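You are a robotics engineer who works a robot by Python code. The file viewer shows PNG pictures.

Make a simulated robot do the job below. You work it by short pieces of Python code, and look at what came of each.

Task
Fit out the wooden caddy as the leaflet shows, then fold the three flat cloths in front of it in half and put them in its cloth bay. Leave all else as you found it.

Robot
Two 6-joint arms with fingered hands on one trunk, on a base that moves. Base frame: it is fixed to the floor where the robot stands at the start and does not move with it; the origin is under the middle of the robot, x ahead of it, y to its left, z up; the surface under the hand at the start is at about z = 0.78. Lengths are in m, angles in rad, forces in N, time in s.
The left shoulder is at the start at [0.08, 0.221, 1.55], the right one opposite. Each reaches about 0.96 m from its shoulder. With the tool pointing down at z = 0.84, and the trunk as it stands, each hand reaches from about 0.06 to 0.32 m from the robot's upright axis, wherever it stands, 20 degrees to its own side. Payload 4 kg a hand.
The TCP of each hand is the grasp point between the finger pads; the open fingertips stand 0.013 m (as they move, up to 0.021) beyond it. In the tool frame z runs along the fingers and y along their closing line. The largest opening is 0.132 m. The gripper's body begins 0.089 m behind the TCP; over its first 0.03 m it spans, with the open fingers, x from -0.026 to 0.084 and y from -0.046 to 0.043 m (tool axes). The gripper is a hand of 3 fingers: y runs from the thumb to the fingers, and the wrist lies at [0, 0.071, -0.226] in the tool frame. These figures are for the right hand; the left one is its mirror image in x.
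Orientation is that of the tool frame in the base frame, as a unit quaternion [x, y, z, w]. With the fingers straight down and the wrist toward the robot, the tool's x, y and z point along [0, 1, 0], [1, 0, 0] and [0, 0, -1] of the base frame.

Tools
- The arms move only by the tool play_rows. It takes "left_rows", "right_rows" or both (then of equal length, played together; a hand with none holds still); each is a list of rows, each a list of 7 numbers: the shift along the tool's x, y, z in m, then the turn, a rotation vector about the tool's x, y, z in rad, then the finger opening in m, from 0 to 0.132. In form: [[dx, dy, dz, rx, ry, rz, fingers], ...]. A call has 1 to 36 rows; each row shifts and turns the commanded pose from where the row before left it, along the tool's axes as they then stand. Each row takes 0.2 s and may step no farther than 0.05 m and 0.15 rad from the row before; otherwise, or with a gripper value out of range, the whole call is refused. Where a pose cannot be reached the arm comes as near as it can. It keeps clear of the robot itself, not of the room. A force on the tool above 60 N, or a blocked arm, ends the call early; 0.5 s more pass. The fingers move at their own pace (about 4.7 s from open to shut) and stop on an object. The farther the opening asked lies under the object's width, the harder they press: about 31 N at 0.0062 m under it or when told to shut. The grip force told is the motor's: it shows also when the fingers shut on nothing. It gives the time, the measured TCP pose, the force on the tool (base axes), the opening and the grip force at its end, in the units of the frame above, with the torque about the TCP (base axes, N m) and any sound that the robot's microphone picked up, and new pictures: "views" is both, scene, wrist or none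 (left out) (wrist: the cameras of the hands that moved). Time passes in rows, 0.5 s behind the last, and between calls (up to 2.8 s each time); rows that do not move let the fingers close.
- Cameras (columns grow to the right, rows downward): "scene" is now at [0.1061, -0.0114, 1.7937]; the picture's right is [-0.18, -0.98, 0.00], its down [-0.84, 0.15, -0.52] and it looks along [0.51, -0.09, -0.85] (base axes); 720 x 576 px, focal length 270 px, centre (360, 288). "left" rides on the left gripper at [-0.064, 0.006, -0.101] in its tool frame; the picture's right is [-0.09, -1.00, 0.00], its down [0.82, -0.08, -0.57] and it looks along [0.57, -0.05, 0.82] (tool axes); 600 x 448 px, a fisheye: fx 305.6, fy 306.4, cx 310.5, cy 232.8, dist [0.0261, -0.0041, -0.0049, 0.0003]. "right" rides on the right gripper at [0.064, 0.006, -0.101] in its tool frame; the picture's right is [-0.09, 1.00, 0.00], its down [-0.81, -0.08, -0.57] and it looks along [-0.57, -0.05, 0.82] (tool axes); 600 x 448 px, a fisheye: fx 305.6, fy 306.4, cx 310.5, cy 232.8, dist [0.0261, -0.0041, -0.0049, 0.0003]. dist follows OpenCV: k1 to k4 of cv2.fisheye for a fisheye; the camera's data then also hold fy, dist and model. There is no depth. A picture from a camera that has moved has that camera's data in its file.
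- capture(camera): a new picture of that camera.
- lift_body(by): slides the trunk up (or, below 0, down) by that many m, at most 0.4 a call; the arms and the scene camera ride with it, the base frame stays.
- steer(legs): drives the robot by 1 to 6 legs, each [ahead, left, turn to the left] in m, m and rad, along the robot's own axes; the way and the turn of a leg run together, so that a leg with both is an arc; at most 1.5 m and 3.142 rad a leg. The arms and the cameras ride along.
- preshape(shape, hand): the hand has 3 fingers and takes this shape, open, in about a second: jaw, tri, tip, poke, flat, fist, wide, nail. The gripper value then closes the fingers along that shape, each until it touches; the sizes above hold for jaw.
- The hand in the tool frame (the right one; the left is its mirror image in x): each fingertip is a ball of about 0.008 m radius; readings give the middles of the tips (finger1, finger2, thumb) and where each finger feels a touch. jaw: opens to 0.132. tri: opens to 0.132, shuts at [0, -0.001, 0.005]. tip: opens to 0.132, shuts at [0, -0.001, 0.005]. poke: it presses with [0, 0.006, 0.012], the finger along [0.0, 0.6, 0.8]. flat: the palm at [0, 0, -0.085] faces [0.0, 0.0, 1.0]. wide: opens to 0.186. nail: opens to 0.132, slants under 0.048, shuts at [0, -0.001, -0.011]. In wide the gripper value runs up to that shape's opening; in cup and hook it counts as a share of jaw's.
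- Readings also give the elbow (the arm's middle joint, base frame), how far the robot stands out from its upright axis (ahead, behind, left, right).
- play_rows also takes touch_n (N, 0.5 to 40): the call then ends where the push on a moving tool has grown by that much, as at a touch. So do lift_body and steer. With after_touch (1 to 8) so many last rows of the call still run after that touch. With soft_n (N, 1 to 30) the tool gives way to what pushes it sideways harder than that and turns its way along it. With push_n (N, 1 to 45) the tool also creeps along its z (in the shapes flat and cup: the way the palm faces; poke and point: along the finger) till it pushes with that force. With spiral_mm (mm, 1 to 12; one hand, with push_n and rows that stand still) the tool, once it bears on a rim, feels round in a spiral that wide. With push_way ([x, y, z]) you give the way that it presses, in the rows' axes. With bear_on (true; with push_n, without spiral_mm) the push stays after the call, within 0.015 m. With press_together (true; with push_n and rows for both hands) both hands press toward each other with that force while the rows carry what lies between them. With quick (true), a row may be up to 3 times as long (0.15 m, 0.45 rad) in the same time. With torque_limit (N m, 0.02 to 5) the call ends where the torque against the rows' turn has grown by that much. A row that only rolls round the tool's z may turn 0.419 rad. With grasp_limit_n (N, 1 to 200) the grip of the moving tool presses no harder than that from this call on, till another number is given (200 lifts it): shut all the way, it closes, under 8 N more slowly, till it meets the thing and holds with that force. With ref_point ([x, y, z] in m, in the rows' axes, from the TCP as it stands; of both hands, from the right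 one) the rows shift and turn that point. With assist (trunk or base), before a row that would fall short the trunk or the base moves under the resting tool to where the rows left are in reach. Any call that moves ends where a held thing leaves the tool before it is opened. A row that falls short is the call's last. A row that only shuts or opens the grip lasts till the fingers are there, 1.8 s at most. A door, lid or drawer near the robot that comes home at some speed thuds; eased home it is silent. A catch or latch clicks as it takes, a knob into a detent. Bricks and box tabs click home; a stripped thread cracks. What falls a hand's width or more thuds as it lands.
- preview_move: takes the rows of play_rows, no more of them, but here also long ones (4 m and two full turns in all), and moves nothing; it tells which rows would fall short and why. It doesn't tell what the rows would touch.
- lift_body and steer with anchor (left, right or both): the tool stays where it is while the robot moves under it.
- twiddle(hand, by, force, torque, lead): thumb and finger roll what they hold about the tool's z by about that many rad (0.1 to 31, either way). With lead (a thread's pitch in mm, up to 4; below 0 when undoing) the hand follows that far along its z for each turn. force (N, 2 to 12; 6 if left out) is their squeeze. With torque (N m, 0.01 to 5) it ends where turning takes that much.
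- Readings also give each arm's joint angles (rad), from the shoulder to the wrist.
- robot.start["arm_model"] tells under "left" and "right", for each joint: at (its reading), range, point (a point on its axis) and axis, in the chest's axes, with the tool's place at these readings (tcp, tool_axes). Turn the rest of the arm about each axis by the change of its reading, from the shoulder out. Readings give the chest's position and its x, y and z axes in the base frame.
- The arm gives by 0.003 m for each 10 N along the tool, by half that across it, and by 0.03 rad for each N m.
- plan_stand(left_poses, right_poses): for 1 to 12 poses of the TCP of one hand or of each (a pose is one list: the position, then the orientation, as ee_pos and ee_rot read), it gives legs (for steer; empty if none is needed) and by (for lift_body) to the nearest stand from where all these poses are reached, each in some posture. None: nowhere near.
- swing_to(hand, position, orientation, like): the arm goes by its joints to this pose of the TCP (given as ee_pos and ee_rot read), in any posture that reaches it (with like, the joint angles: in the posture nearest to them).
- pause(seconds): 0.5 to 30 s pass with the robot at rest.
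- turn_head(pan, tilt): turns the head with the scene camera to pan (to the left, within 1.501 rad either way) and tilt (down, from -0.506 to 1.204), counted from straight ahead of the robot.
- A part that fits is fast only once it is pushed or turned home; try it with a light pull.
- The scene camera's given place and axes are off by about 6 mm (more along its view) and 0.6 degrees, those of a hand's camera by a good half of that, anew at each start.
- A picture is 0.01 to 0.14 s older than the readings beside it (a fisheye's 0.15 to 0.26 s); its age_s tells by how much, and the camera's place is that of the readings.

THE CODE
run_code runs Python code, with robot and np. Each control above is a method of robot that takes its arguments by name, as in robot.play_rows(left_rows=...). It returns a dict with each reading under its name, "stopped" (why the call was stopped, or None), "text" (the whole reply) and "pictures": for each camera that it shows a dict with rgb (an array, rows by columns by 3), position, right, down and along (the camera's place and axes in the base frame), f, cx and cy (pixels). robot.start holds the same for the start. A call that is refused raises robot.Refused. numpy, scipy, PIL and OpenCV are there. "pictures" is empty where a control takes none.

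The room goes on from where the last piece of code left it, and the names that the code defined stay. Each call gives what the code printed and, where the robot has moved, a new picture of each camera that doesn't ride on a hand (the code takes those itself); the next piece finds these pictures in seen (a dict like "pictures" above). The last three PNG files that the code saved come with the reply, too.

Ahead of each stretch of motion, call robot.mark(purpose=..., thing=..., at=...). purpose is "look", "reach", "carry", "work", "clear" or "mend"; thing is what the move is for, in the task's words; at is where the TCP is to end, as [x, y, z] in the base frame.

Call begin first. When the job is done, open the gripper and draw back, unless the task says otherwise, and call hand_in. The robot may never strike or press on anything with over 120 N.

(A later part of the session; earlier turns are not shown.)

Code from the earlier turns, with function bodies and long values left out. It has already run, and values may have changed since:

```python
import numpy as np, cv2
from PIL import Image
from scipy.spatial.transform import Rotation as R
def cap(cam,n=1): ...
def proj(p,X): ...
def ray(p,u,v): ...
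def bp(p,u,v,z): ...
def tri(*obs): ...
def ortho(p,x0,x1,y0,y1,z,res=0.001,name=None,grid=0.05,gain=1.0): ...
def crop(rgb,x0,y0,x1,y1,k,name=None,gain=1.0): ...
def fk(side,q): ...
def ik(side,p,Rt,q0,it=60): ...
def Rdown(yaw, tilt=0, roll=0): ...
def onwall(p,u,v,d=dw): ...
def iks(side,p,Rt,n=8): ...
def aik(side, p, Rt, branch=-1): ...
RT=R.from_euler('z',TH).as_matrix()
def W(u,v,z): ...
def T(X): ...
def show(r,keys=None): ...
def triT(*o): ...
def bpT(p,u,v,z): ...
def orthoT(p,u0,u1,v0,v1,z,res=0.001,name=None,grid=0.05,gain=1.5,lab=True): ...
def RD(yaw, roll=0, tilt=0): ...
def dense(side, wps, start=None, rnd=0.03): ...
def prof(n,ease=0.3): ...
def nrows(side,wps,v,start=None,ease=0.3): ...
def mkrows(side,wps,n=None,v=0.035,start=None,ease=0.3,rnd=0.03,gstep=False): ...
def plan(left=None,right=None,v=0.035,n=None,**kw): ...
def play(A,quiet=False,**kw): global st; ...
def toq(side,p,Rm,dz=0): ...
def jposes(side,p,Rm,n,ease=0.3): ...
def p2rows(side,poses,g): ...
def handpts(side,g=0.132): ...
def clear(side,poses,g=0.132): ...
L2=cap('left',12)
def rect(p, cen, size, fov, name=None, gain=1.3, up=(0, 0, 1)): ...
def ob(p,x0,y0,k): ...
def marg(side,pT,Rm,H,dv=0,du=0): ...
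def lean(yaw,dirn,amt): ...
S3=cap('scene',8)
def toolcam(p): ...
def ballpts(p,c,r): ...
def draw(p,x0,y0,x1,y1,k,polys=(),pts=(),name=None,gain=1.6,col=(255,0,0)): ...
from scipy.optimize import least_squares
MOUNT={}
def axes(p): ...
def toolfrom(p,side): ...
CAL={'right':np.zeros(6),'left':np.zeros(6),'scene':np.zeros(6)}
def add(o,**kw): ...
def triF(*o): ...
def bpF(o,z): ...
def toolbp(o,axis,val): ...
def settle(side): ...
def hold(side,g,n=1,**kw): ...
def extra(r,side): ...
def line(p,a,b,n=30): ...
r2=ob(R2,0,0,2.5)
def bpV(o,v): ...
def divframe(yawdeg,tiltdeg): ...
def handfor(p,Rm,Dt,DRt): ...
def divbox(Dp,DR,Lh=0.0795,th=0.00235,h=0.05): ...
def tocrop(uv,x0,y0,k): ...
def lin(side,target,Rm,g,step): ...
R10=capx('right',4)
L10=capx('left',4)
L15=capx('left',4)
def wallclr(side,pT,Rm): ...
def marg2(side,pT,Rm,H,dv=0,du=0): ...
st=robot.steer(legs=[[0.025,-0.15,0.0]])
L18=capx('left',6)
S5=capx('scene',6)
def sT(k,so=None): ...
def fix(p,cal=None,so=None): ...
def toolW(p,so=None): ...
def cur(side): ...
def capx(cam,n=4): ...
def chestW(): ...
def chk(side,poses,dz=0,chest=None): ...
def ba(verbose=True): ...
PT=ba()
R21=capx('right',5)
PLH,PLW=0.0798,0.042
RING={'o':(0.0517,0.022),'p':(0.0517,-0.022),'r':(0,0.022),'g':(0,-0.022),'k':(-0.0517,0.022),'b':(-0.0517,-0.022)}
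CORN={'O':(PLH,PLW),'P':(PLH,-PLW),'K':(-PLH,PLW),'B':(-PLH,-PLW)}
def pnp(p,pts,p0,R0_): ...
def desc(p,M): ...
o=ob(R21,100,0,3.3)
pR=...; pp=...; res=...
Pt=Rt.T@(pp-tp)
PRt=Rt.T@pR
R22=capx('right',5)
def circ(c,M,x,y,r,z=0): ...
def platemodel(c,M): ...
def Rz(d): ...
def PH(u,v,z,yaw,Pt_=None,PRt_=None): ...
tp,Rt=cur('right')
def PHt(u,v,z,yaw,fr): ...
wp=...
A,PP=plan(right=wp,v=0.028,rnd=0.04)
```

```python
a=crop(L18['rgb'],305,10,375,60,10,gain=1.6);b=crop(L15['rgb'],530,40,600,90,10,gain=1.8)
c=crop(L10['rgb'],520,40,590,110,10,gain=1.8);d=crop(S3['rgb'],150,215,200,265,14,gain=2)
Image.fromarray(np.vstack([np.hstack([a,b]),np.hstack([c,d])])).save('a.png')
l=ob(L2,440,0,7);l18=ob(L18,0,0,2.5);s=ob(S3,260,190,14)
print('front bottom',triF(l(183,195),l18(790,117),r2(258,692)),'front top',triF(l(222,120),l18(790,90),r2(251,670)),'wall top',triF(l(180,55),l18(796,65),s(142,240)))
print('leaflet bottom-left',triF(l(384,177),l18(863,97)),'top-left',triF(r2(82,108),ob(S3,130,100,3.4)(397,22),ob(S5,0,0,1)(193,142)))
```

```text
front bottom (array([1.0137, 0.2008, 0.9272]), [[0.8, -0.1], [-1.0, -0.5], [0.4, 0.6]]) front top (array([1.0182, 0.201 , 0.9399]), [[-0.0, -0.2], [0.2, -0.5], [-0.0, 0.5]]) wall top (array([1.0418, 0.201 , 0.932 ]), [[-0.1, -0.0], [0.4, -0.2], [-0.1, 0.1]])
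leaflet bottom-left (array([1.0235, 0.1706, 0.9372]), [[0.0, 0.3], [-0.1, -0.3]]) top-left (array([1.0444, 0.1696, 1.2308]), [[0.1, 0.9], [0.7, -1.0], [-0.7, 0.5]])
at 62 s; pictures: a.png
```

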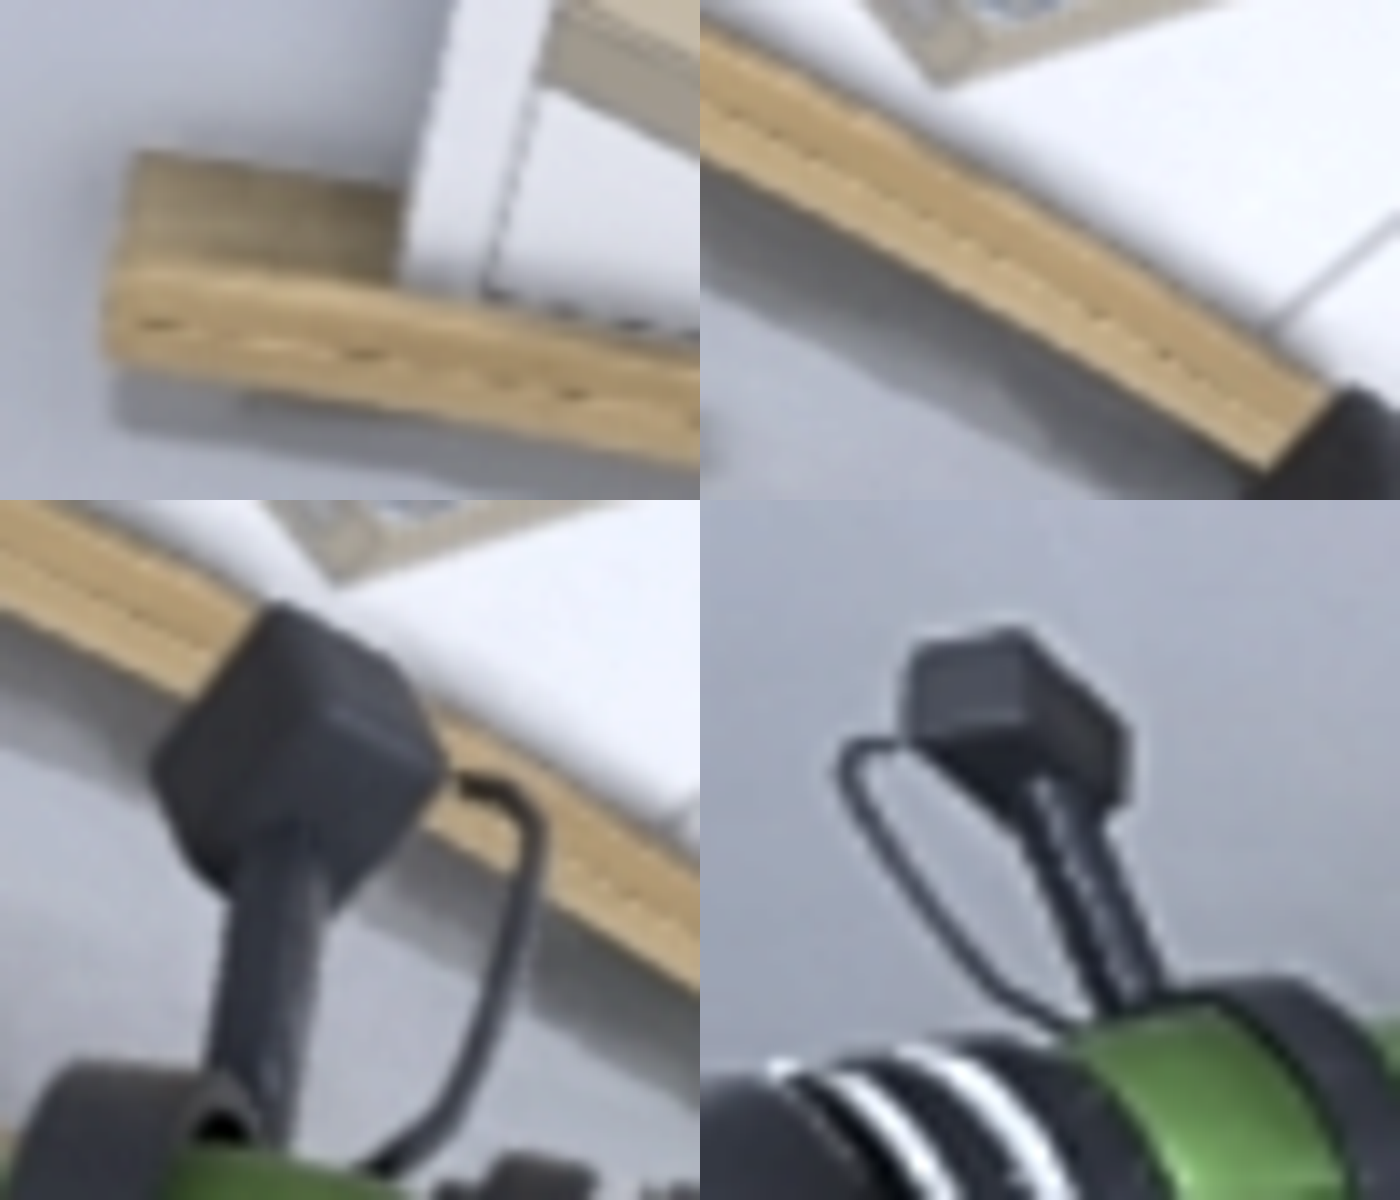

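```python
def cambox(side,tp,Rt,w=0.0125,h=0.0125,z0=-0.002,z1=-0.024):
    t,M=MOUNT[side];t=t+M@CAL[side][:3]
    return np.array([tp+Rt@(t+M@np.array([a*w,b*h,z])) for z in (z0,z1) for a,b in ((-1,-1),(1,-1),(1,1),(-1,1))])
B=cambox('right',*toolW(R10));uv=proj(fix(L10),B)
draw(L10,520,35,590,105,12,[uv[[0,1,2,3,0,4,5,6,7,4]],uv[[1,5]],uv[[2,6]],uv[[3,7]]],name='a.png',gain=2)
for z in (0.82,0.84,0.86):
    h=PH(0.939,0.0168,z,0.45);print(z,(cambox('right',*h)@RT).round(3)[np.argsort(-(cambox('right',*h)@RT)[:,0])[:3]])
print((np.array([Rt.T@(b-tp) for b in cambox('right',tp,Rt)])).round(3))
```

```text
0.82 [[ 1.014 -0.029  0.958]
 [ 1.004 -0.021  0.939]
 [ 1.001 -0.012  0.971]]
0.84 [[ 1.014 -0.029  0.978]
 [ 1.004 -0.021  0.959]
 [ 1.001 -0.012  0.991]]
0.86 [[ 1.014 -0.029  0.998]
 [ 1.004 -0.021  0.979]
 [ 1.001 -0.012  1.011]]
[[ 0.076 -0.003 -0.098]
 [ 0.074  0.022 -0.098]
 [ 0.054  0.02  -0.112]
 [ 0.056 -0.005 -0.112]
 [ 0.089 -0.002 -0.116]
 [ 0.087  0.023 -0.116]
 [ 0.066  0.021 -0.13 ]
 [ 0.069 -0.004 -0.13 ]]
at 62 s; pictures: a.png
```

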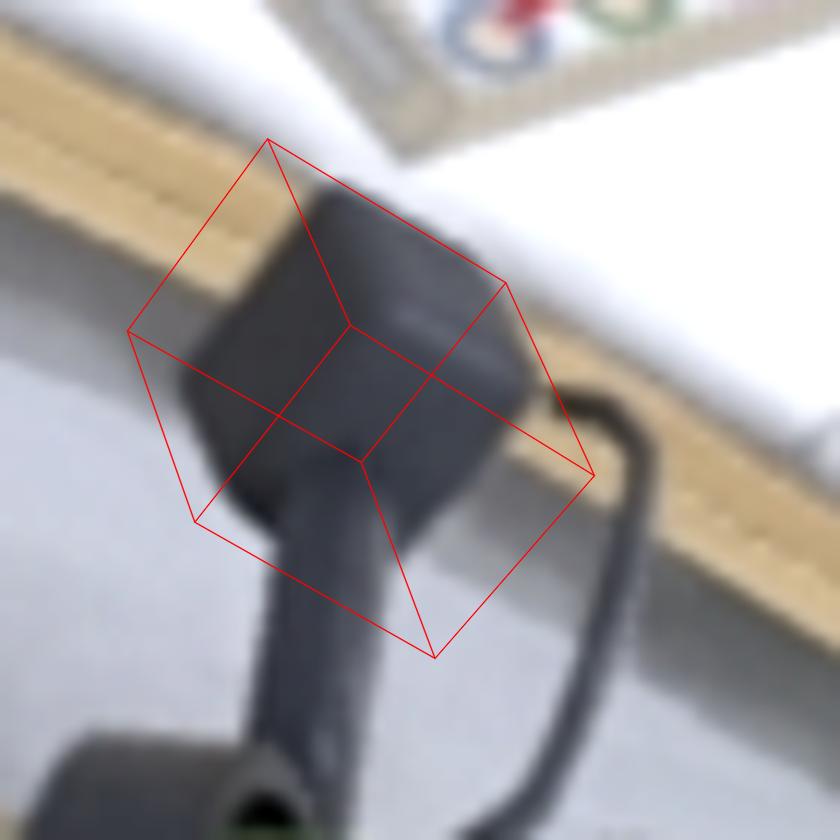

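```python
wp=[PHt(0.915,-0.335,0.857,62,1)+(0,),PHt(0.905,-0.25,0.885,42,0.7)+(0,),PHt(0.915,-0.06,0.883,8,0)+(0,),PH(0.934,0.008,0.875,0.45)+(0,),PH(0.938,0.013,0.856,0.45)+(0,)]
A,PP=plan(right=wp,v=0.026,rnd=0.04)
robot.mark(purpose='carry',thing='ring plate',at=PH(0.939,0.0168,0.82,0.45)[0].tolist())
play(A);extra(st,'right')
R23=capx('right',6);L23=capx('left',6);tp,Rt=cur('right');print(desc(tp+Rt@Pt,Rt@PRt))
draw(R23,60,0,540,400,3,[proj(fix(R23),b) for b in platemodel(tp+Rt@Pt,Rt@PRt)],name='a.png',gain=1.5)
draw(L23,330,70,560,270,5,[proj(fix(L23),b) for b in platemodel(tp+Rt@Pt,Rt@PRt)],name='b.png',gain=1.5)
```

```text
right rows 24 min margin 0.06 at 1 end 0.21 [-0.49  0.9   0.    0.64  0.16 -0.97  2.8 ]
stopped: None t 68.1
left T [0.8013 0.1802 1.0701] F [-0.5, -0.1, -3.4] Tq [0.01, -0.43, -0.02] w 0.132 gf 0.0 q [0.349, 0.154, 0.0, 2.316, 0.892, -1.813, 1.555]
right T [0.9374 0.0141 0.8767] F [0.1, 0.5, -0.7] Tq [-0.08, 0.02, 0.0] w 0.0018 gf 14.0 q [-0.492, 0.843, 0.0, 0.756, 0.148, -1.028, 2.803]
base [0.2518, -0.0764, 0.094] chest [0.2575, -0.0779, 1.3601]
right_touch [[0.006, 0.006, 0.0002], [-0.0063, 0.0097, 0.0038], [0.0009, 0.0017, 0.0031]]
right joints allow a turn about the tool's z of [0.175, -0.524]
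['right_touch: [[0.006, 0.006, 0.0002], [-0.0063, 0.0097, 0.0038], [0.0009, 0.0017, 0.0031]]', "right joints allow a turn about the tool's z of: [0.175, -0.524]"] [[0.012, 0.0028, 0.0026], [-0.0121, 0.0111, 0.0062], [0.0, -0.0045, 0.0015]]
pos [0.9356 0.0128 0.8567] yaw 0.79 normal [-0.37  0.01]
at 68 s; pictures: scene, a.png, b.png
```

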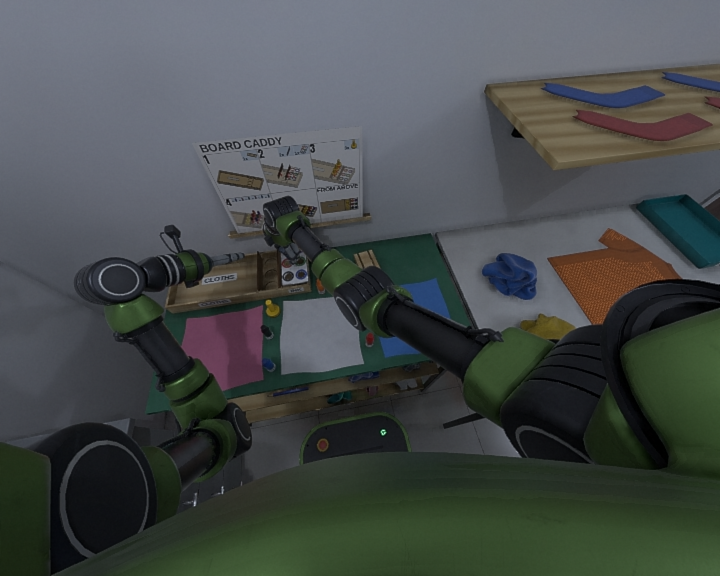

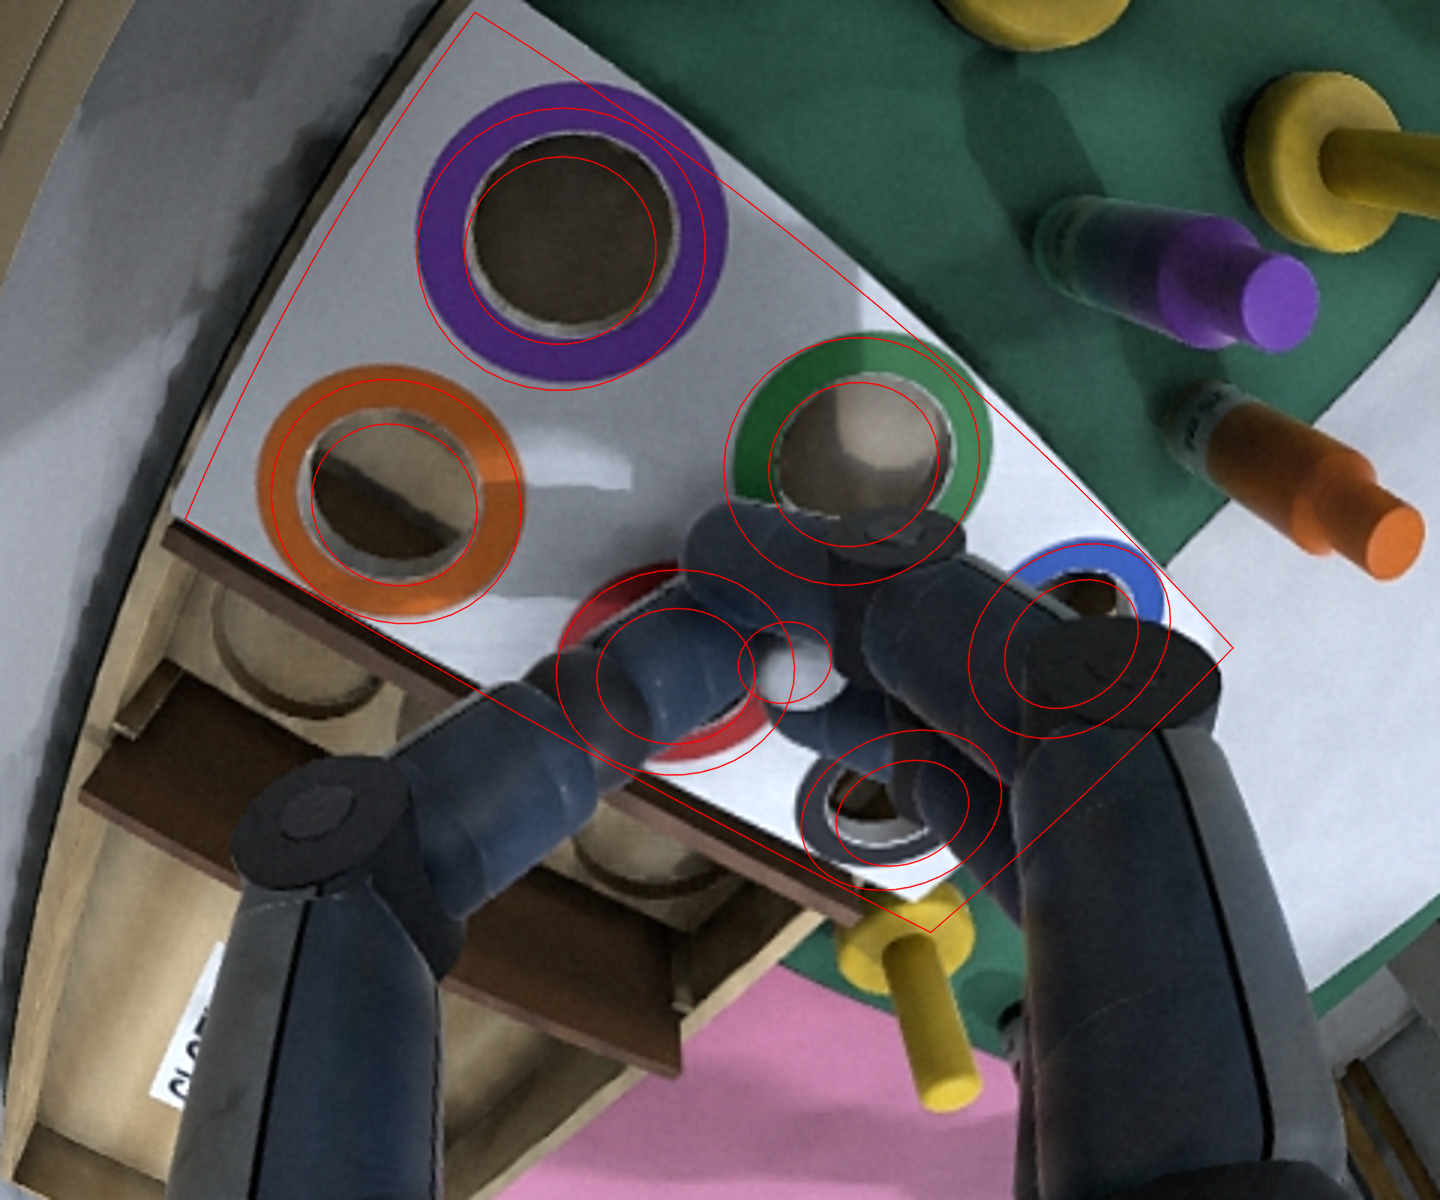

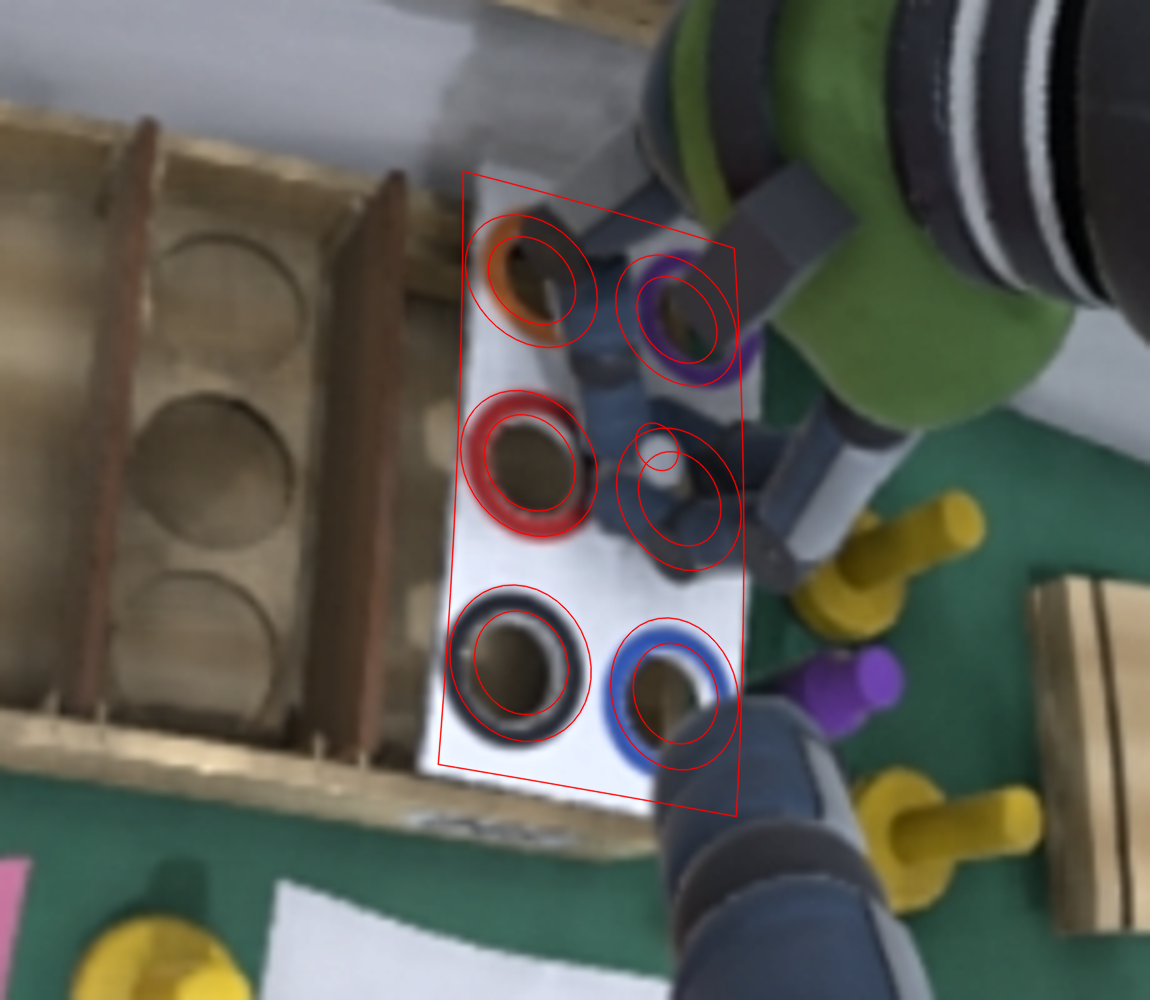

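```python
def pnp2(pts,p0,R0_):
    qs=[(fix(b[0]),np.array(list(a)+[0]) if len(a)==2 else np.array(a),np.array(b[1:])) for a,b in pts]
    f=lambda x:np.concatenate([proj(q,p0+x[:3]+(R.from_rotvec(x[3:]).as_matrix()@R0_)@X)-uv for q,X,uv in qs])
    s=least_squares(f,np.zeros(6));return p0+s.x[:3],R.from_rotvec(s.x[3:]).as_matrix()@R0_,s.fun.round(1)
o=ob(R23,60,0,3);l=ob(L23,330,70,5)
pts=[(CORN['O'],o(171,508)),(CORN['K'],o(916,901)),(RING['p'],o(572,232)),(RING['o'],o(392,492)),((0,0,0.0264),o(800,672))]
ptl=[(CORN['O'],l(477,163)),(CORN['K'],l(417,771)),(RING['r'],l(527,463)),(RING['k'],l(515,667)),(RING['b'],l(670,703))]
tp,Rt=toolW(R23)
a=pnp2(pts,tp+Rt@Pt,Rt@PRt);print(desc(*a[:2]),a[2])
pp,pR,res=pnp2(pts+ptl,tp+Rt@Pt,Rt@PRt);print(desc(pp,pR),res)
def caddymodel():
    P_=lambda *a:np.vstack([np.linspace(W(*a[i]),W(*a[i+1]),20) for i in range(len(a)-1)])
    return [P_((1.021,0.06,0.826),(1.0215,-0.026,0.826),(0.8577,-0.0275,0.826),(0.857,0.06,0.826)),P_((1.019,0.068,0.845),(0.859,0.0668,0.845)),P_((1.019,0.1366,0.845),(0.859,0.1353,0.845))]+[circ(W(*PT[k]),RT,0,0,0.023) for k in ('k1','k2','k3')]
draw(R23,60,0,540,400,3,[proj(fix(R23),b) for b in platemodel(pp,pR)+caddymodel()],name='a.png',gain=1.5)
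draw(L23,330,70,560,270,5,[proj(fix(L23),b) for b in platemodel(pp,pR)+caddymodel()],name='b.png',gain=1.5)
```

```text
pos [0.9362 0.0104 0.8581] yaw -0.55 normal [-5.21  3.37] [-0.1 -0.9  0.3 -0.2  0.1  0.5 -0.4  0.8  0.2 -0.2]
pos [0.9359 0.011  0.8568] yaw -0.64 normal [-5.28  2.91] [ 0.9 -0.5 -0.6 -0.5  0.4  1.8  0.3  1.2 -0.3 -0.9  1.3 -0.3  1.4 -1.8
  1.6 -0.3 -0.1 -0.9  0.2 -1.4]
at 68 s; pictures: a.png, b.png
```

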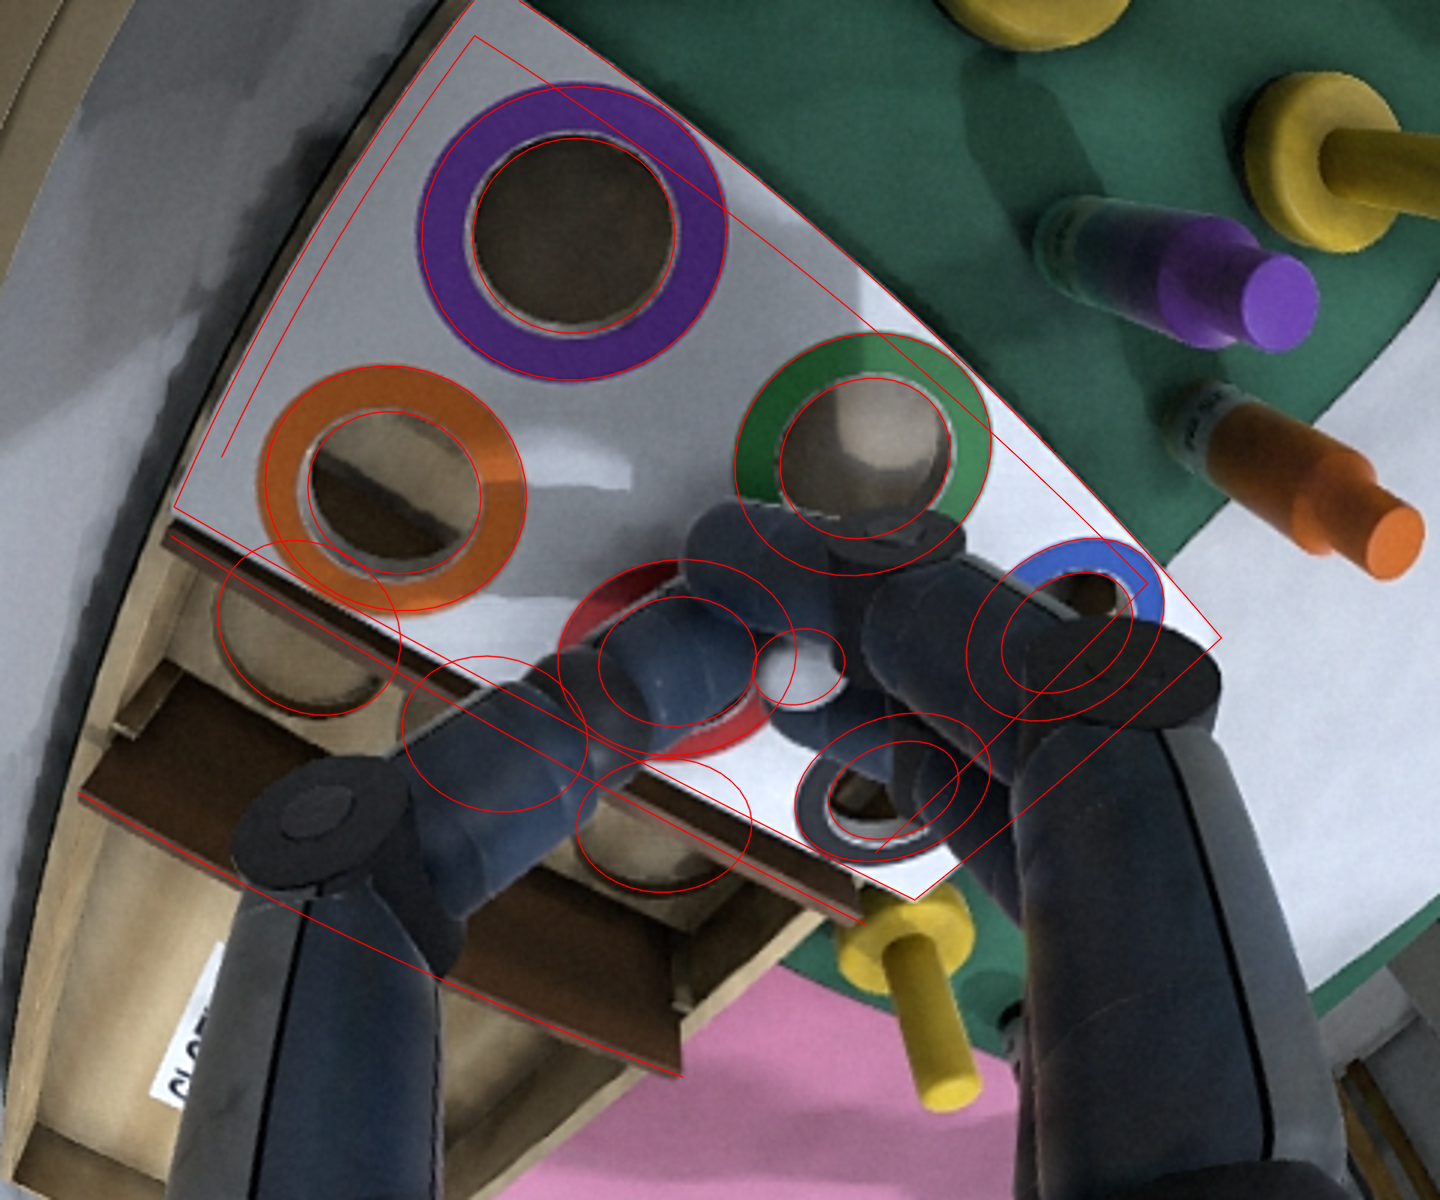

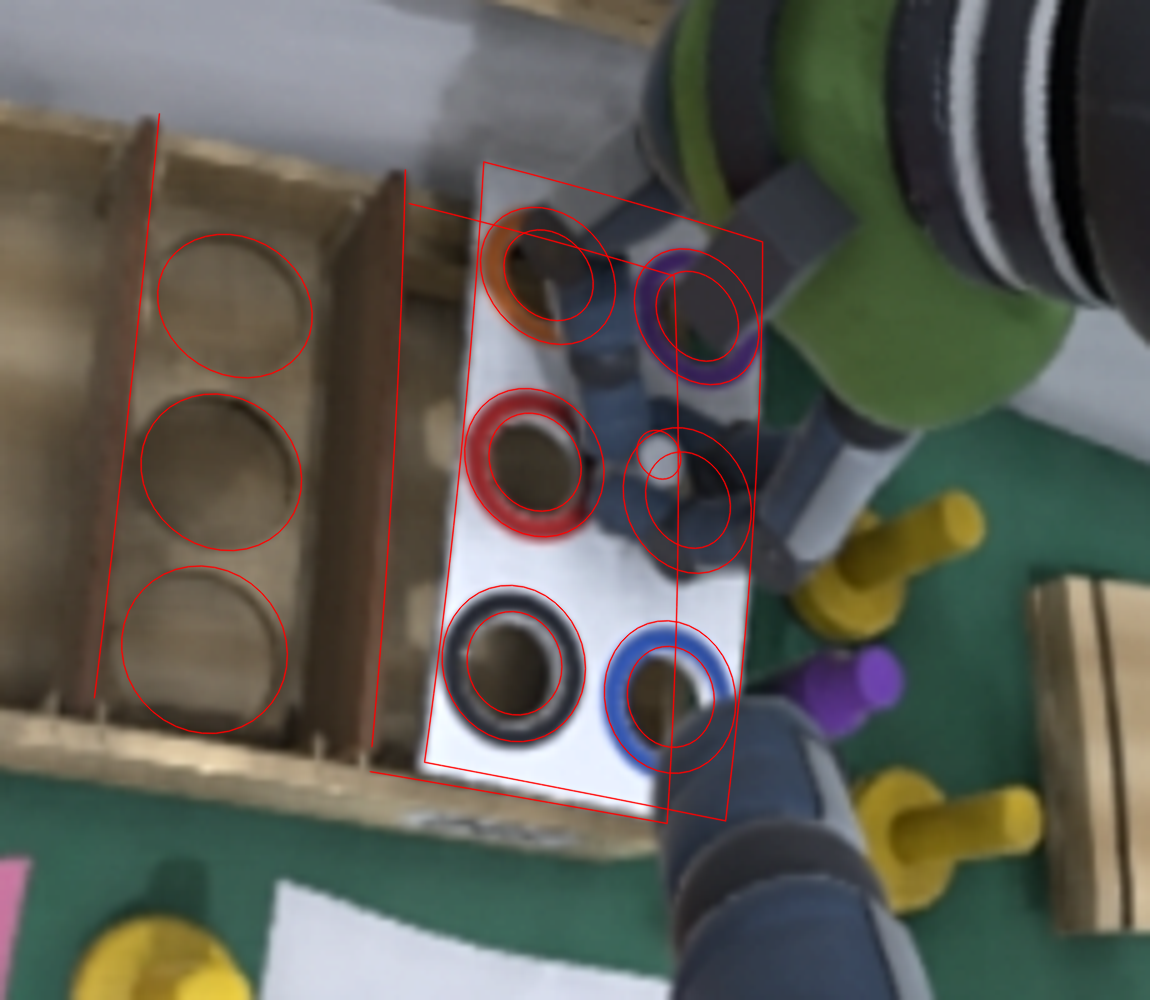

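```python
pp,pR=a[0],a[1]
tp,Rt=toolW(R23);Pt=Rt.T@(pp-tp);PRt=Rt.T@pR
Rtar=Rz(0.45)@R.from_euler('y',-2.5,degrees=True).as_matrix();print(desc(W(0,0,0),Rtar))
h=handfor(W(0.9397,0.0165,0.842),Rtar,Pt,PRt)
print(T(h[0]),chk('right',[h]),(cambox('right',*h)@RT)[:,0].max(), [(cambox('right',h[0]-[0,0,0.022],h[1])@RT).round(3)[np.argsort(-(cambox('right',*h)@RT)[:,0])[:2]]])
A,PP=plan(right=[h+(0,)],n=4);play(A,quiet=True);extra(st,'right')
R24=capx('right',6);L24=capx('left',6);tp,Rt=cur('right');print(desc(tp+Rt@Pt,Rt@PRt))
draw(R24,60,0,540,400,3,[proj(fix(R24),b) for b in platemodel(tp+Rt@Pt,Rt@PRt)+caddymodel()],name='a.png',gain=1.5)
draw(L24,380,80,520,250,7,[proj(fix(L24),b) for b in platemodel(tp+Rt@Pt,Rt@PRt)[:1]],name='b.png',gain=1.5)
```

```text
pos [0. 0. 0.] yaw 0.45 normal [-2.5  -0.02]
[0.94345037 0.02172064 0.86082773] (array([0.25]), array([-0.47,  0.97,  0.  ,  0.46,  0.28, -0.88,  2.7 ])) 1.0204254117901446 [array([[ 1.02 , -0.033,  0.95 ],
       [ 1.01 , -0.024,  0.933]])]
right rows 4 min margin 0.22 at 0 end 0.25 [-0.47  0.97  0.    0.46  0.28 -0.88  2.7 ]
['right_touch: [[0.0063, 0.0059, 0.0002], [-0.0061, 0.0088, 0.0041], [0.0009, 0.0022, 0.0031]]', "right joints allow a turn about the tool's z of: [0.175, -0.175]"] [[0.012, 0.0028, 0.0026], [-0.0121, 0.0111, 0.0062], [0.0, -0.0045, 0.0015]]
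pos [0.9394 0.0165 0.8413] yaw 0.16 normal [-2.25  0.05]
at 70 s; pictures: scene, a.png, b.png
```

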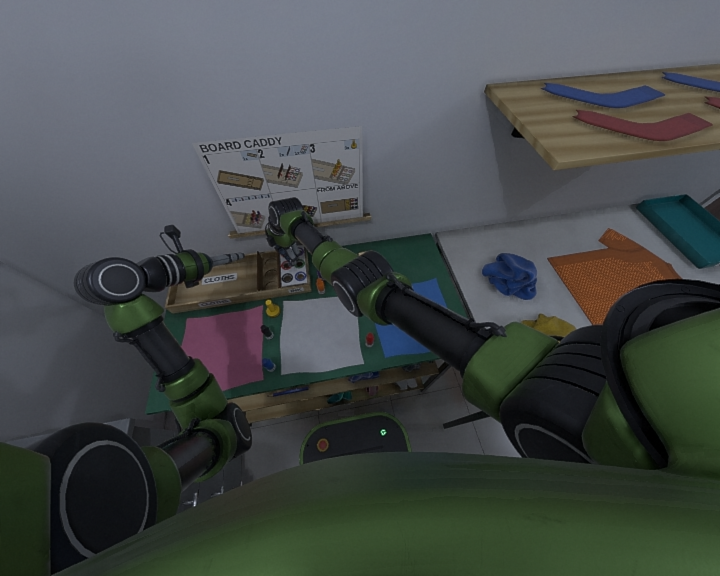

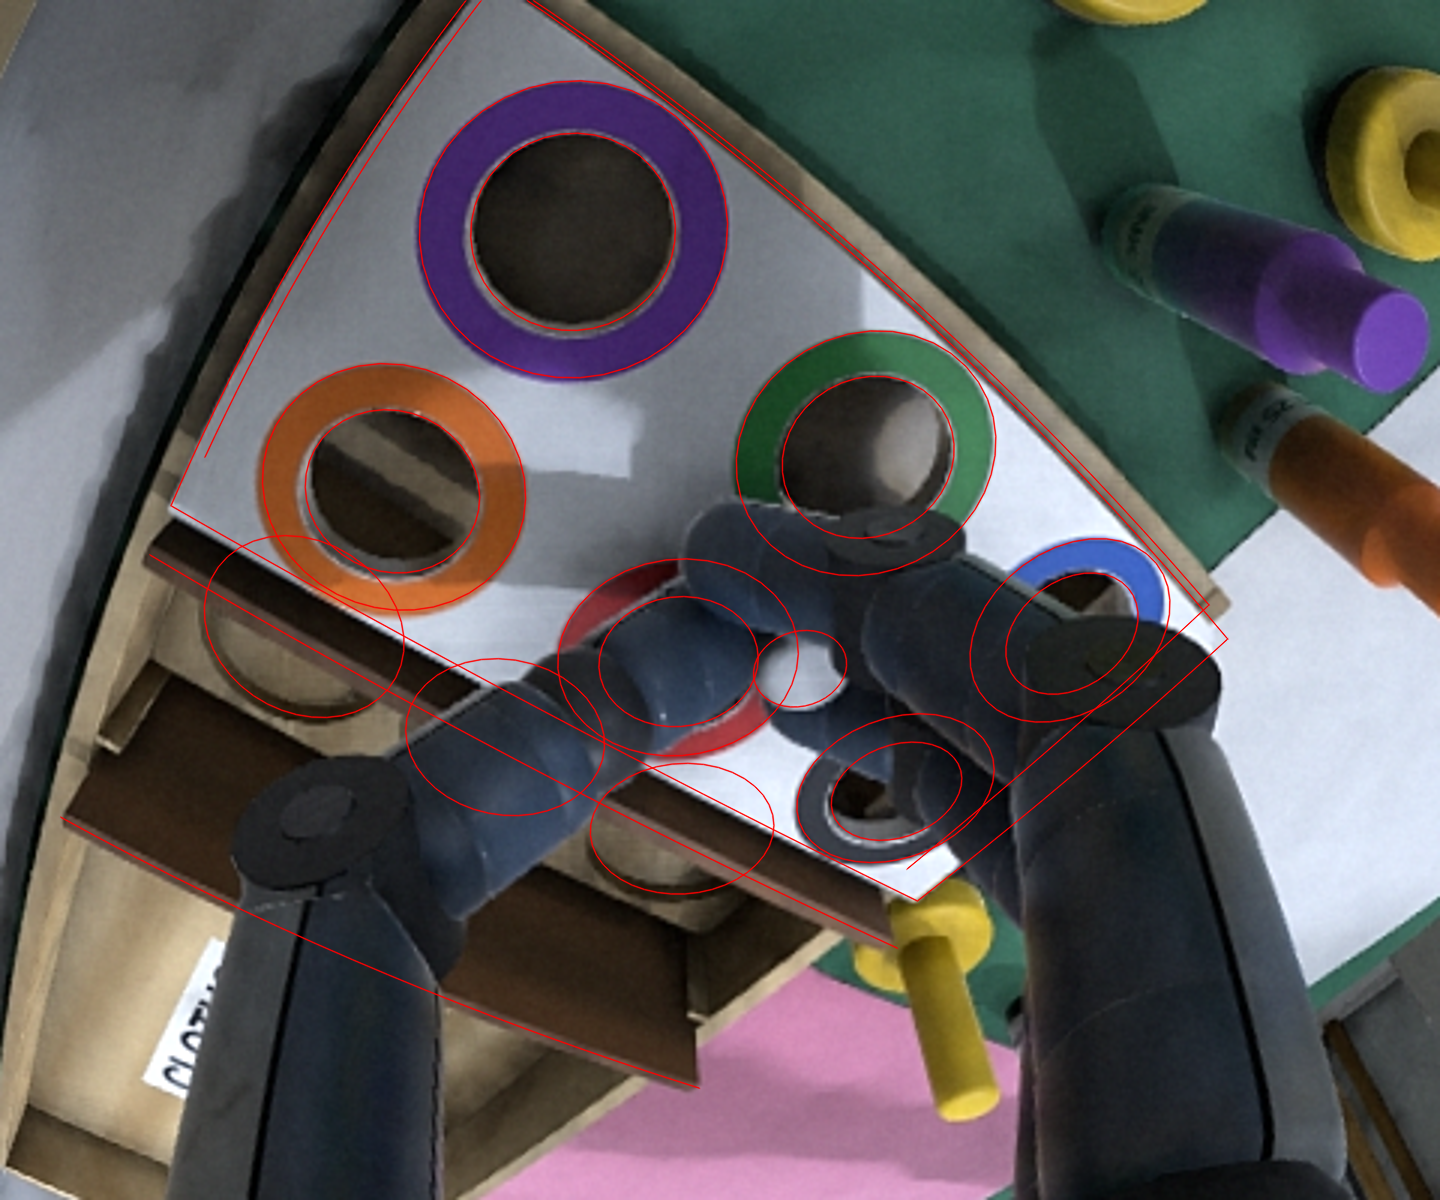

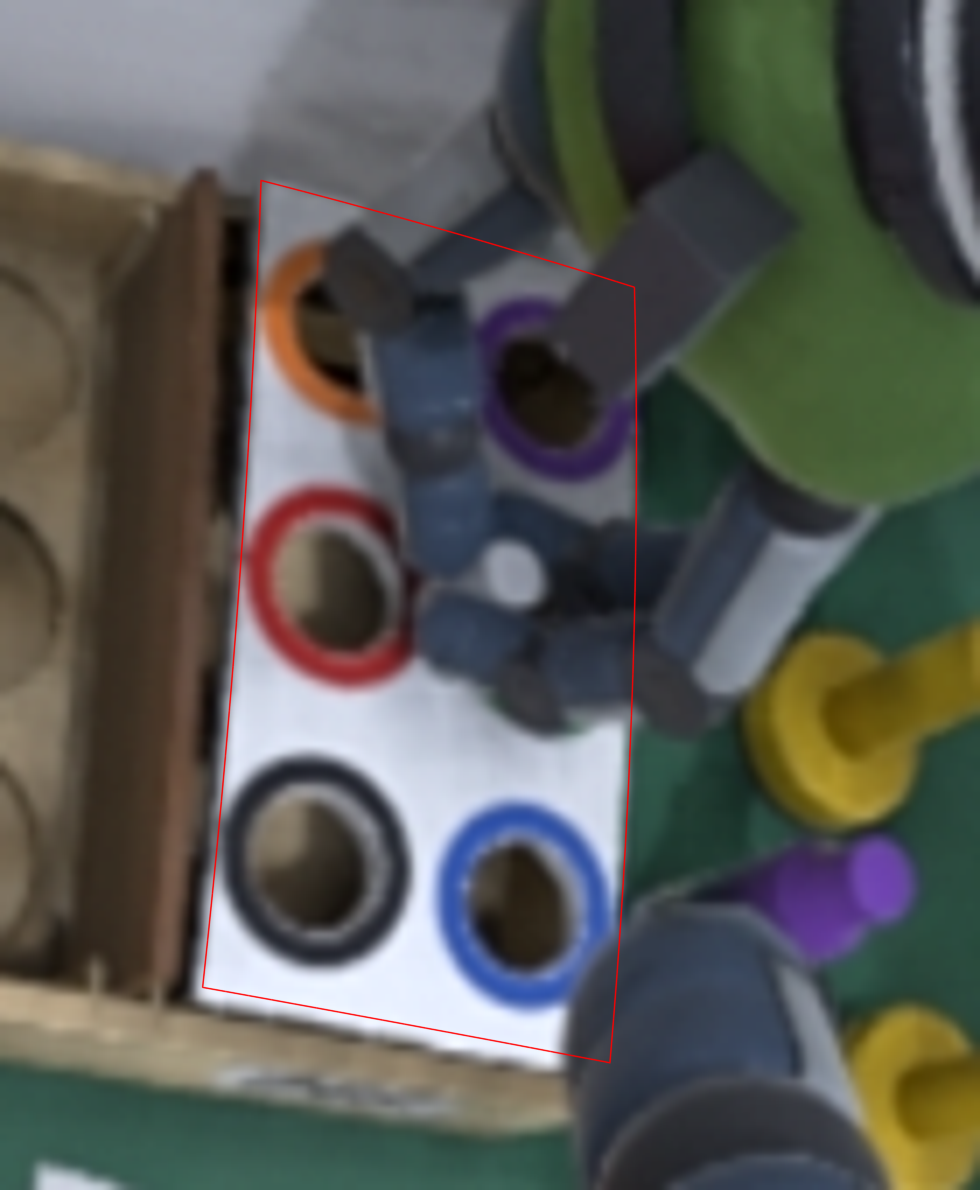

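```python
st=robot.lift_body(by=-0.028,touch_n=4);show(st);extra(st,'right')
R25=capx('right',6);L25=capx('left',6);tp,Rt=cur('right');print(desc(tp+Rt@Pt,Rt@PRt))
draw(R25,60,0,540,400,3,[proj(fix(R25),b) for b in platemodel(tp+Rt@Pt,Rt@PRt)[:1]],name='a.png',gain=1.7)
draw(L25,390,70,530,250,7,[],name='b.png',gain=1.5)
```

```text
stopped: the force on the tool changed by as much as was asked; the commanded pose is now the measured one t 71.2
left T [0.8024 0.1802 1.0583] F [-0.2, 0.1, -3.1] Tq [0.0, -0.37, -0.05] w 0.132 gf 0.1 q [0.347, 0.154, 0.0, 2.314, 0.892, -1.813, 1.555]
right T [0.9427 0.0191 0.8503] F [0.6, 0.7, -1.0] Tq [-0.1, 0.08, 0.01] w 0.002 gf 13.9 q [-0.468, 0.929, 0.0, 0.548, 0.265, -0.935, 2.726]
base [0.2518, -0.0764, 0.094] chest [0.2581, -0.0776, 1.3489]
right_touch [[0.0054, 0.0064, 0.0002], [-0.0054, 0.0102, 0.002], [0.0021, 0.0024, 0.002]]
['right_touch: [[0.0054, 0.0064, 0.0002], [-0.0054, 0.0102, 0.002], [0.0021, 0.0024, 0.002]]'] [[0.0123, 0.0031, 0.0023], [-0.012, 0.0078, 0.0033], [-0.0001, -0.0028, 0.0005]]
pos [0.9406 0.0165 0.8315] yaw 0.14 normal [-2.19  0.08]
at 71 s; pictures: scene, a.png, b.png
```

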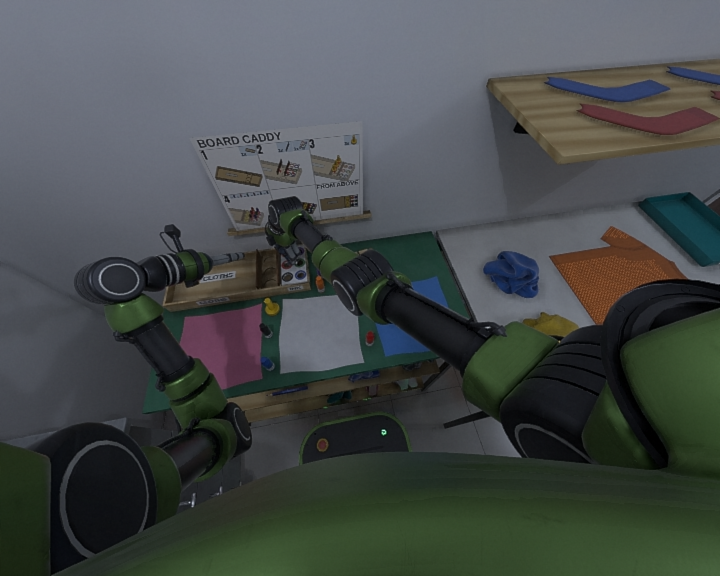

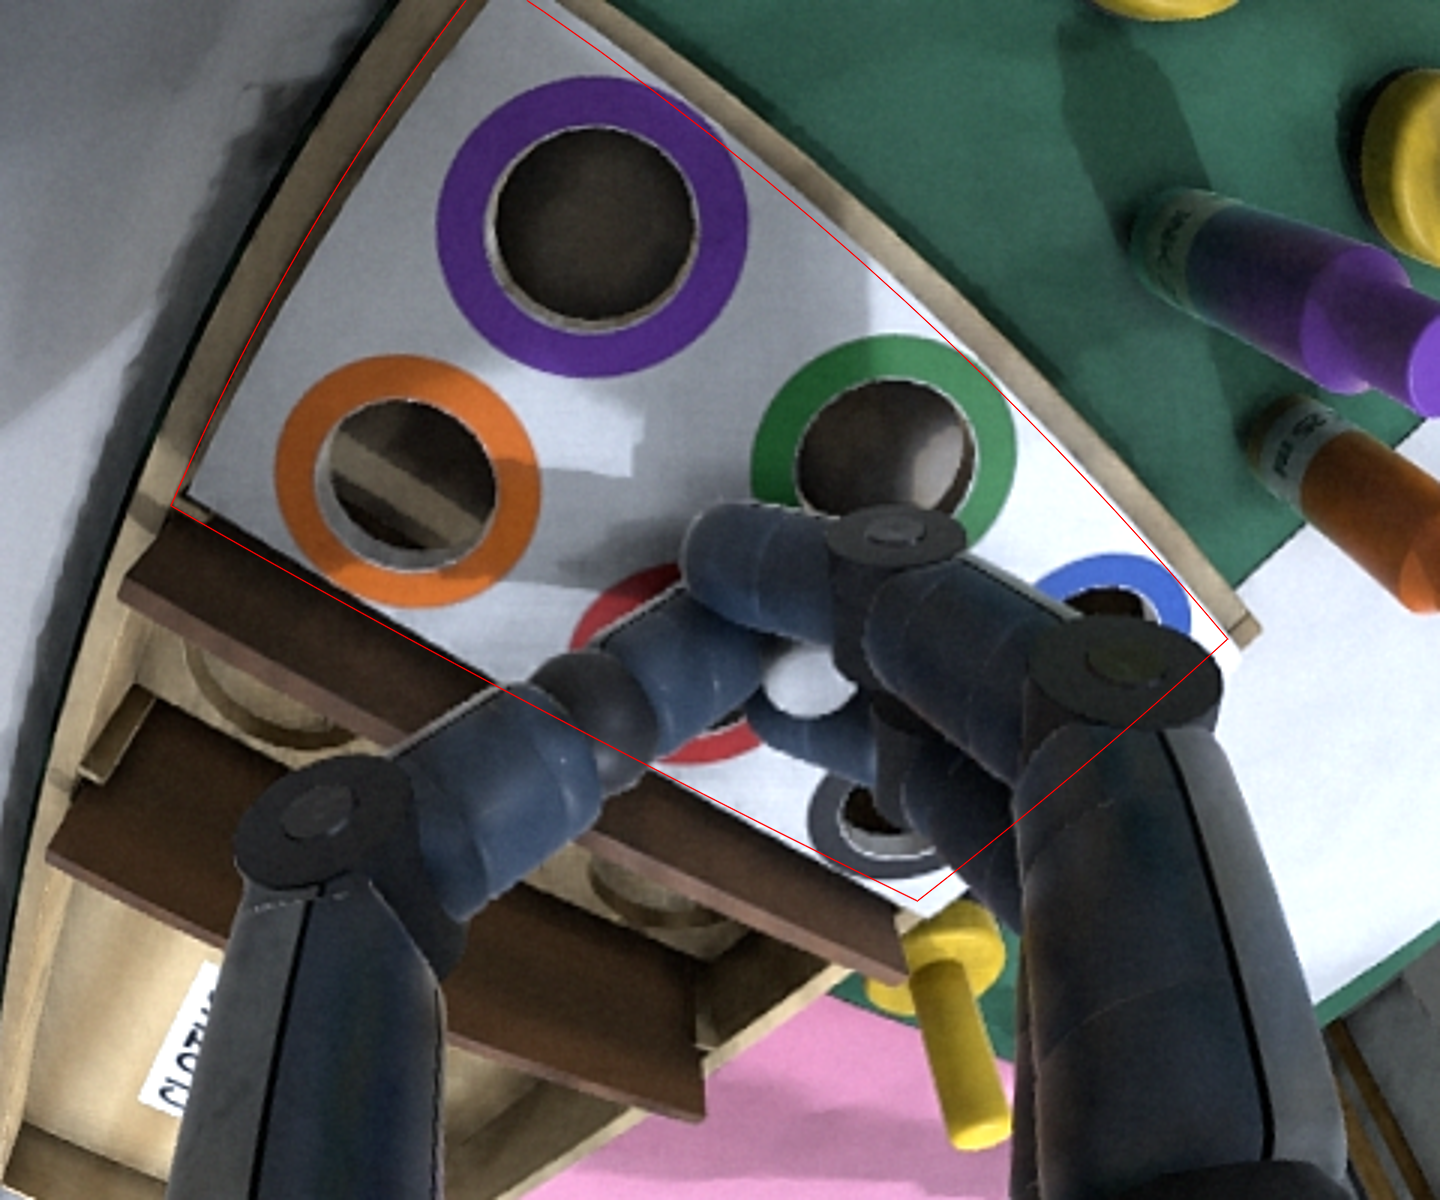

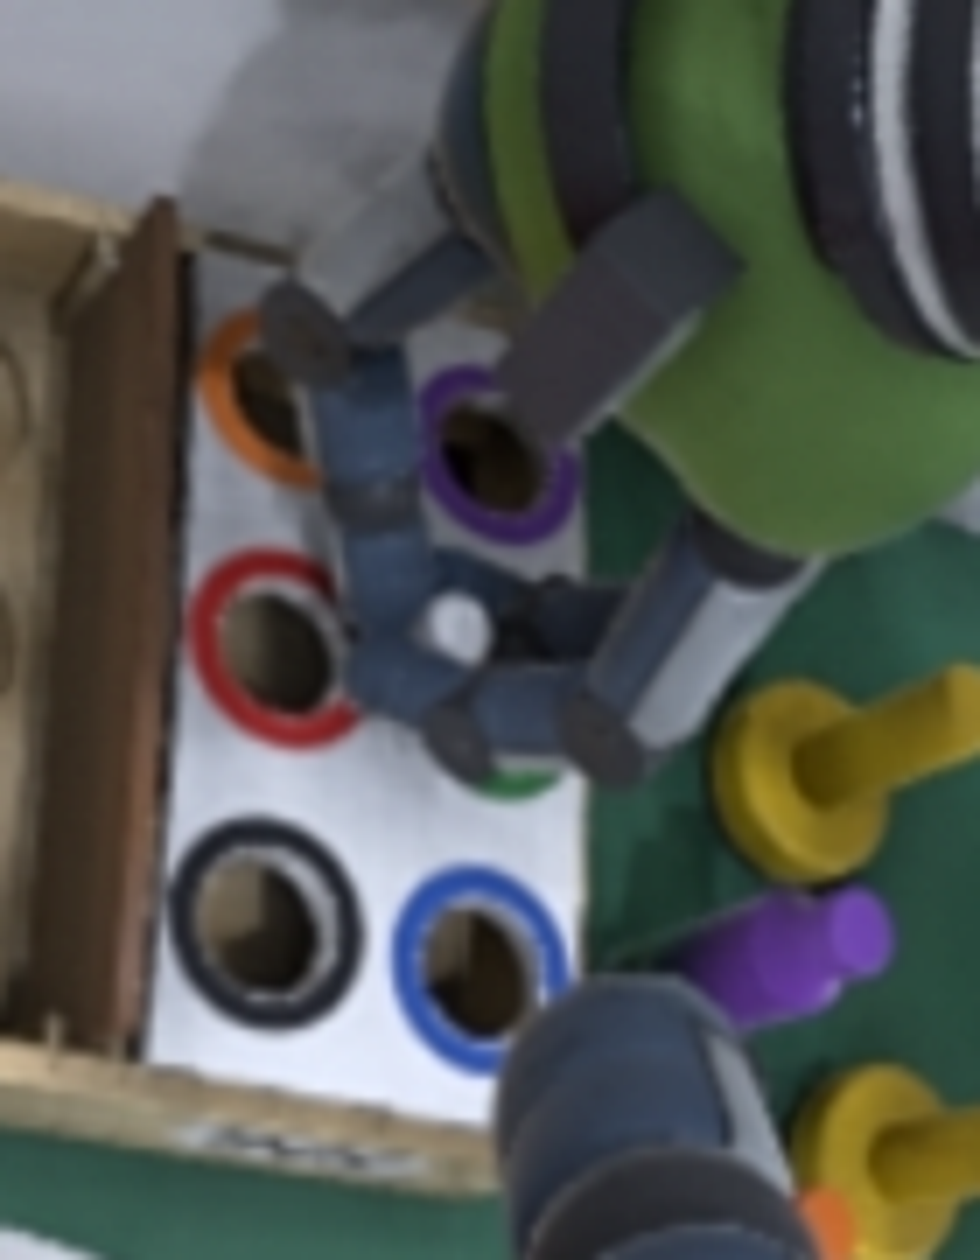

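```python
o=ob(R25,60,0,3)
pts=[(CORN['O'],o(188,492)),(CORN['K'],o(927,921)),(CORN['B'],o(1243,658)),(RING['p'],o(593,227)),(RING['o'],o(408,483)),((0,0,0.0264),o(809,678))]
tp,Rt=toolW(R25)
a=pnp2(pts,tp+Rt@Pt,Rt@PRt);print(desc(*a[:2]),a[2])
for k,c in CORN.items(): print(k,T(a[0]+a[1]@np.array([*c,-0.006])).round(4))
print('caddy FR inner',bpF(o(1229,627),0.826),'outer',bpF(o(1263,628),0.826),'back inner',bpF(o(300,245),0.826),'rib far',bpF(o(178,498),0.826),'right inner',bpF(o(850,228),0.826))
print(Rt.T@(a[0]+a[1]@[0,0,0.016]-tp))
im=draw(R25,330,170,500,340,8,[proj(fix(R25),b) for b in platemodel(a[0],a[1])[:1]],name='a.png',gain=1.2)
draw(L25,400,200,500,250,12,[],name='b.png',gain=1.3)
```

```text
pos [0.939  0.0154 0.8329] yaw -0.66 normal [0.36 0.27] [-0.3 -0.6 -0.5 -0.6  0.8  0.6  0.2  0.8 -0.7  1.1  0.4 -1.3]
O [1.0193 0.0565 0.8262]
P [ 1.0183 -0.0275  0.8267]
K [0.8597 0.0583 0.8272]
B [ 0.8587 -0.0257  0.8276]
caddy FR inner [ 0.8603 -0.0274  0.826 ] outer [ 0.8534 -0.0326  0.826 ] back inner [1.0224 0.0179 0.826 ] rib far [1.0214 0.0628 0.826 ] right inner [ 0.964  -0.0279  0.826 ]
[0.00058629 0.00805663 0.00221614]
at 71 s; pictures: a.png, b.png
```

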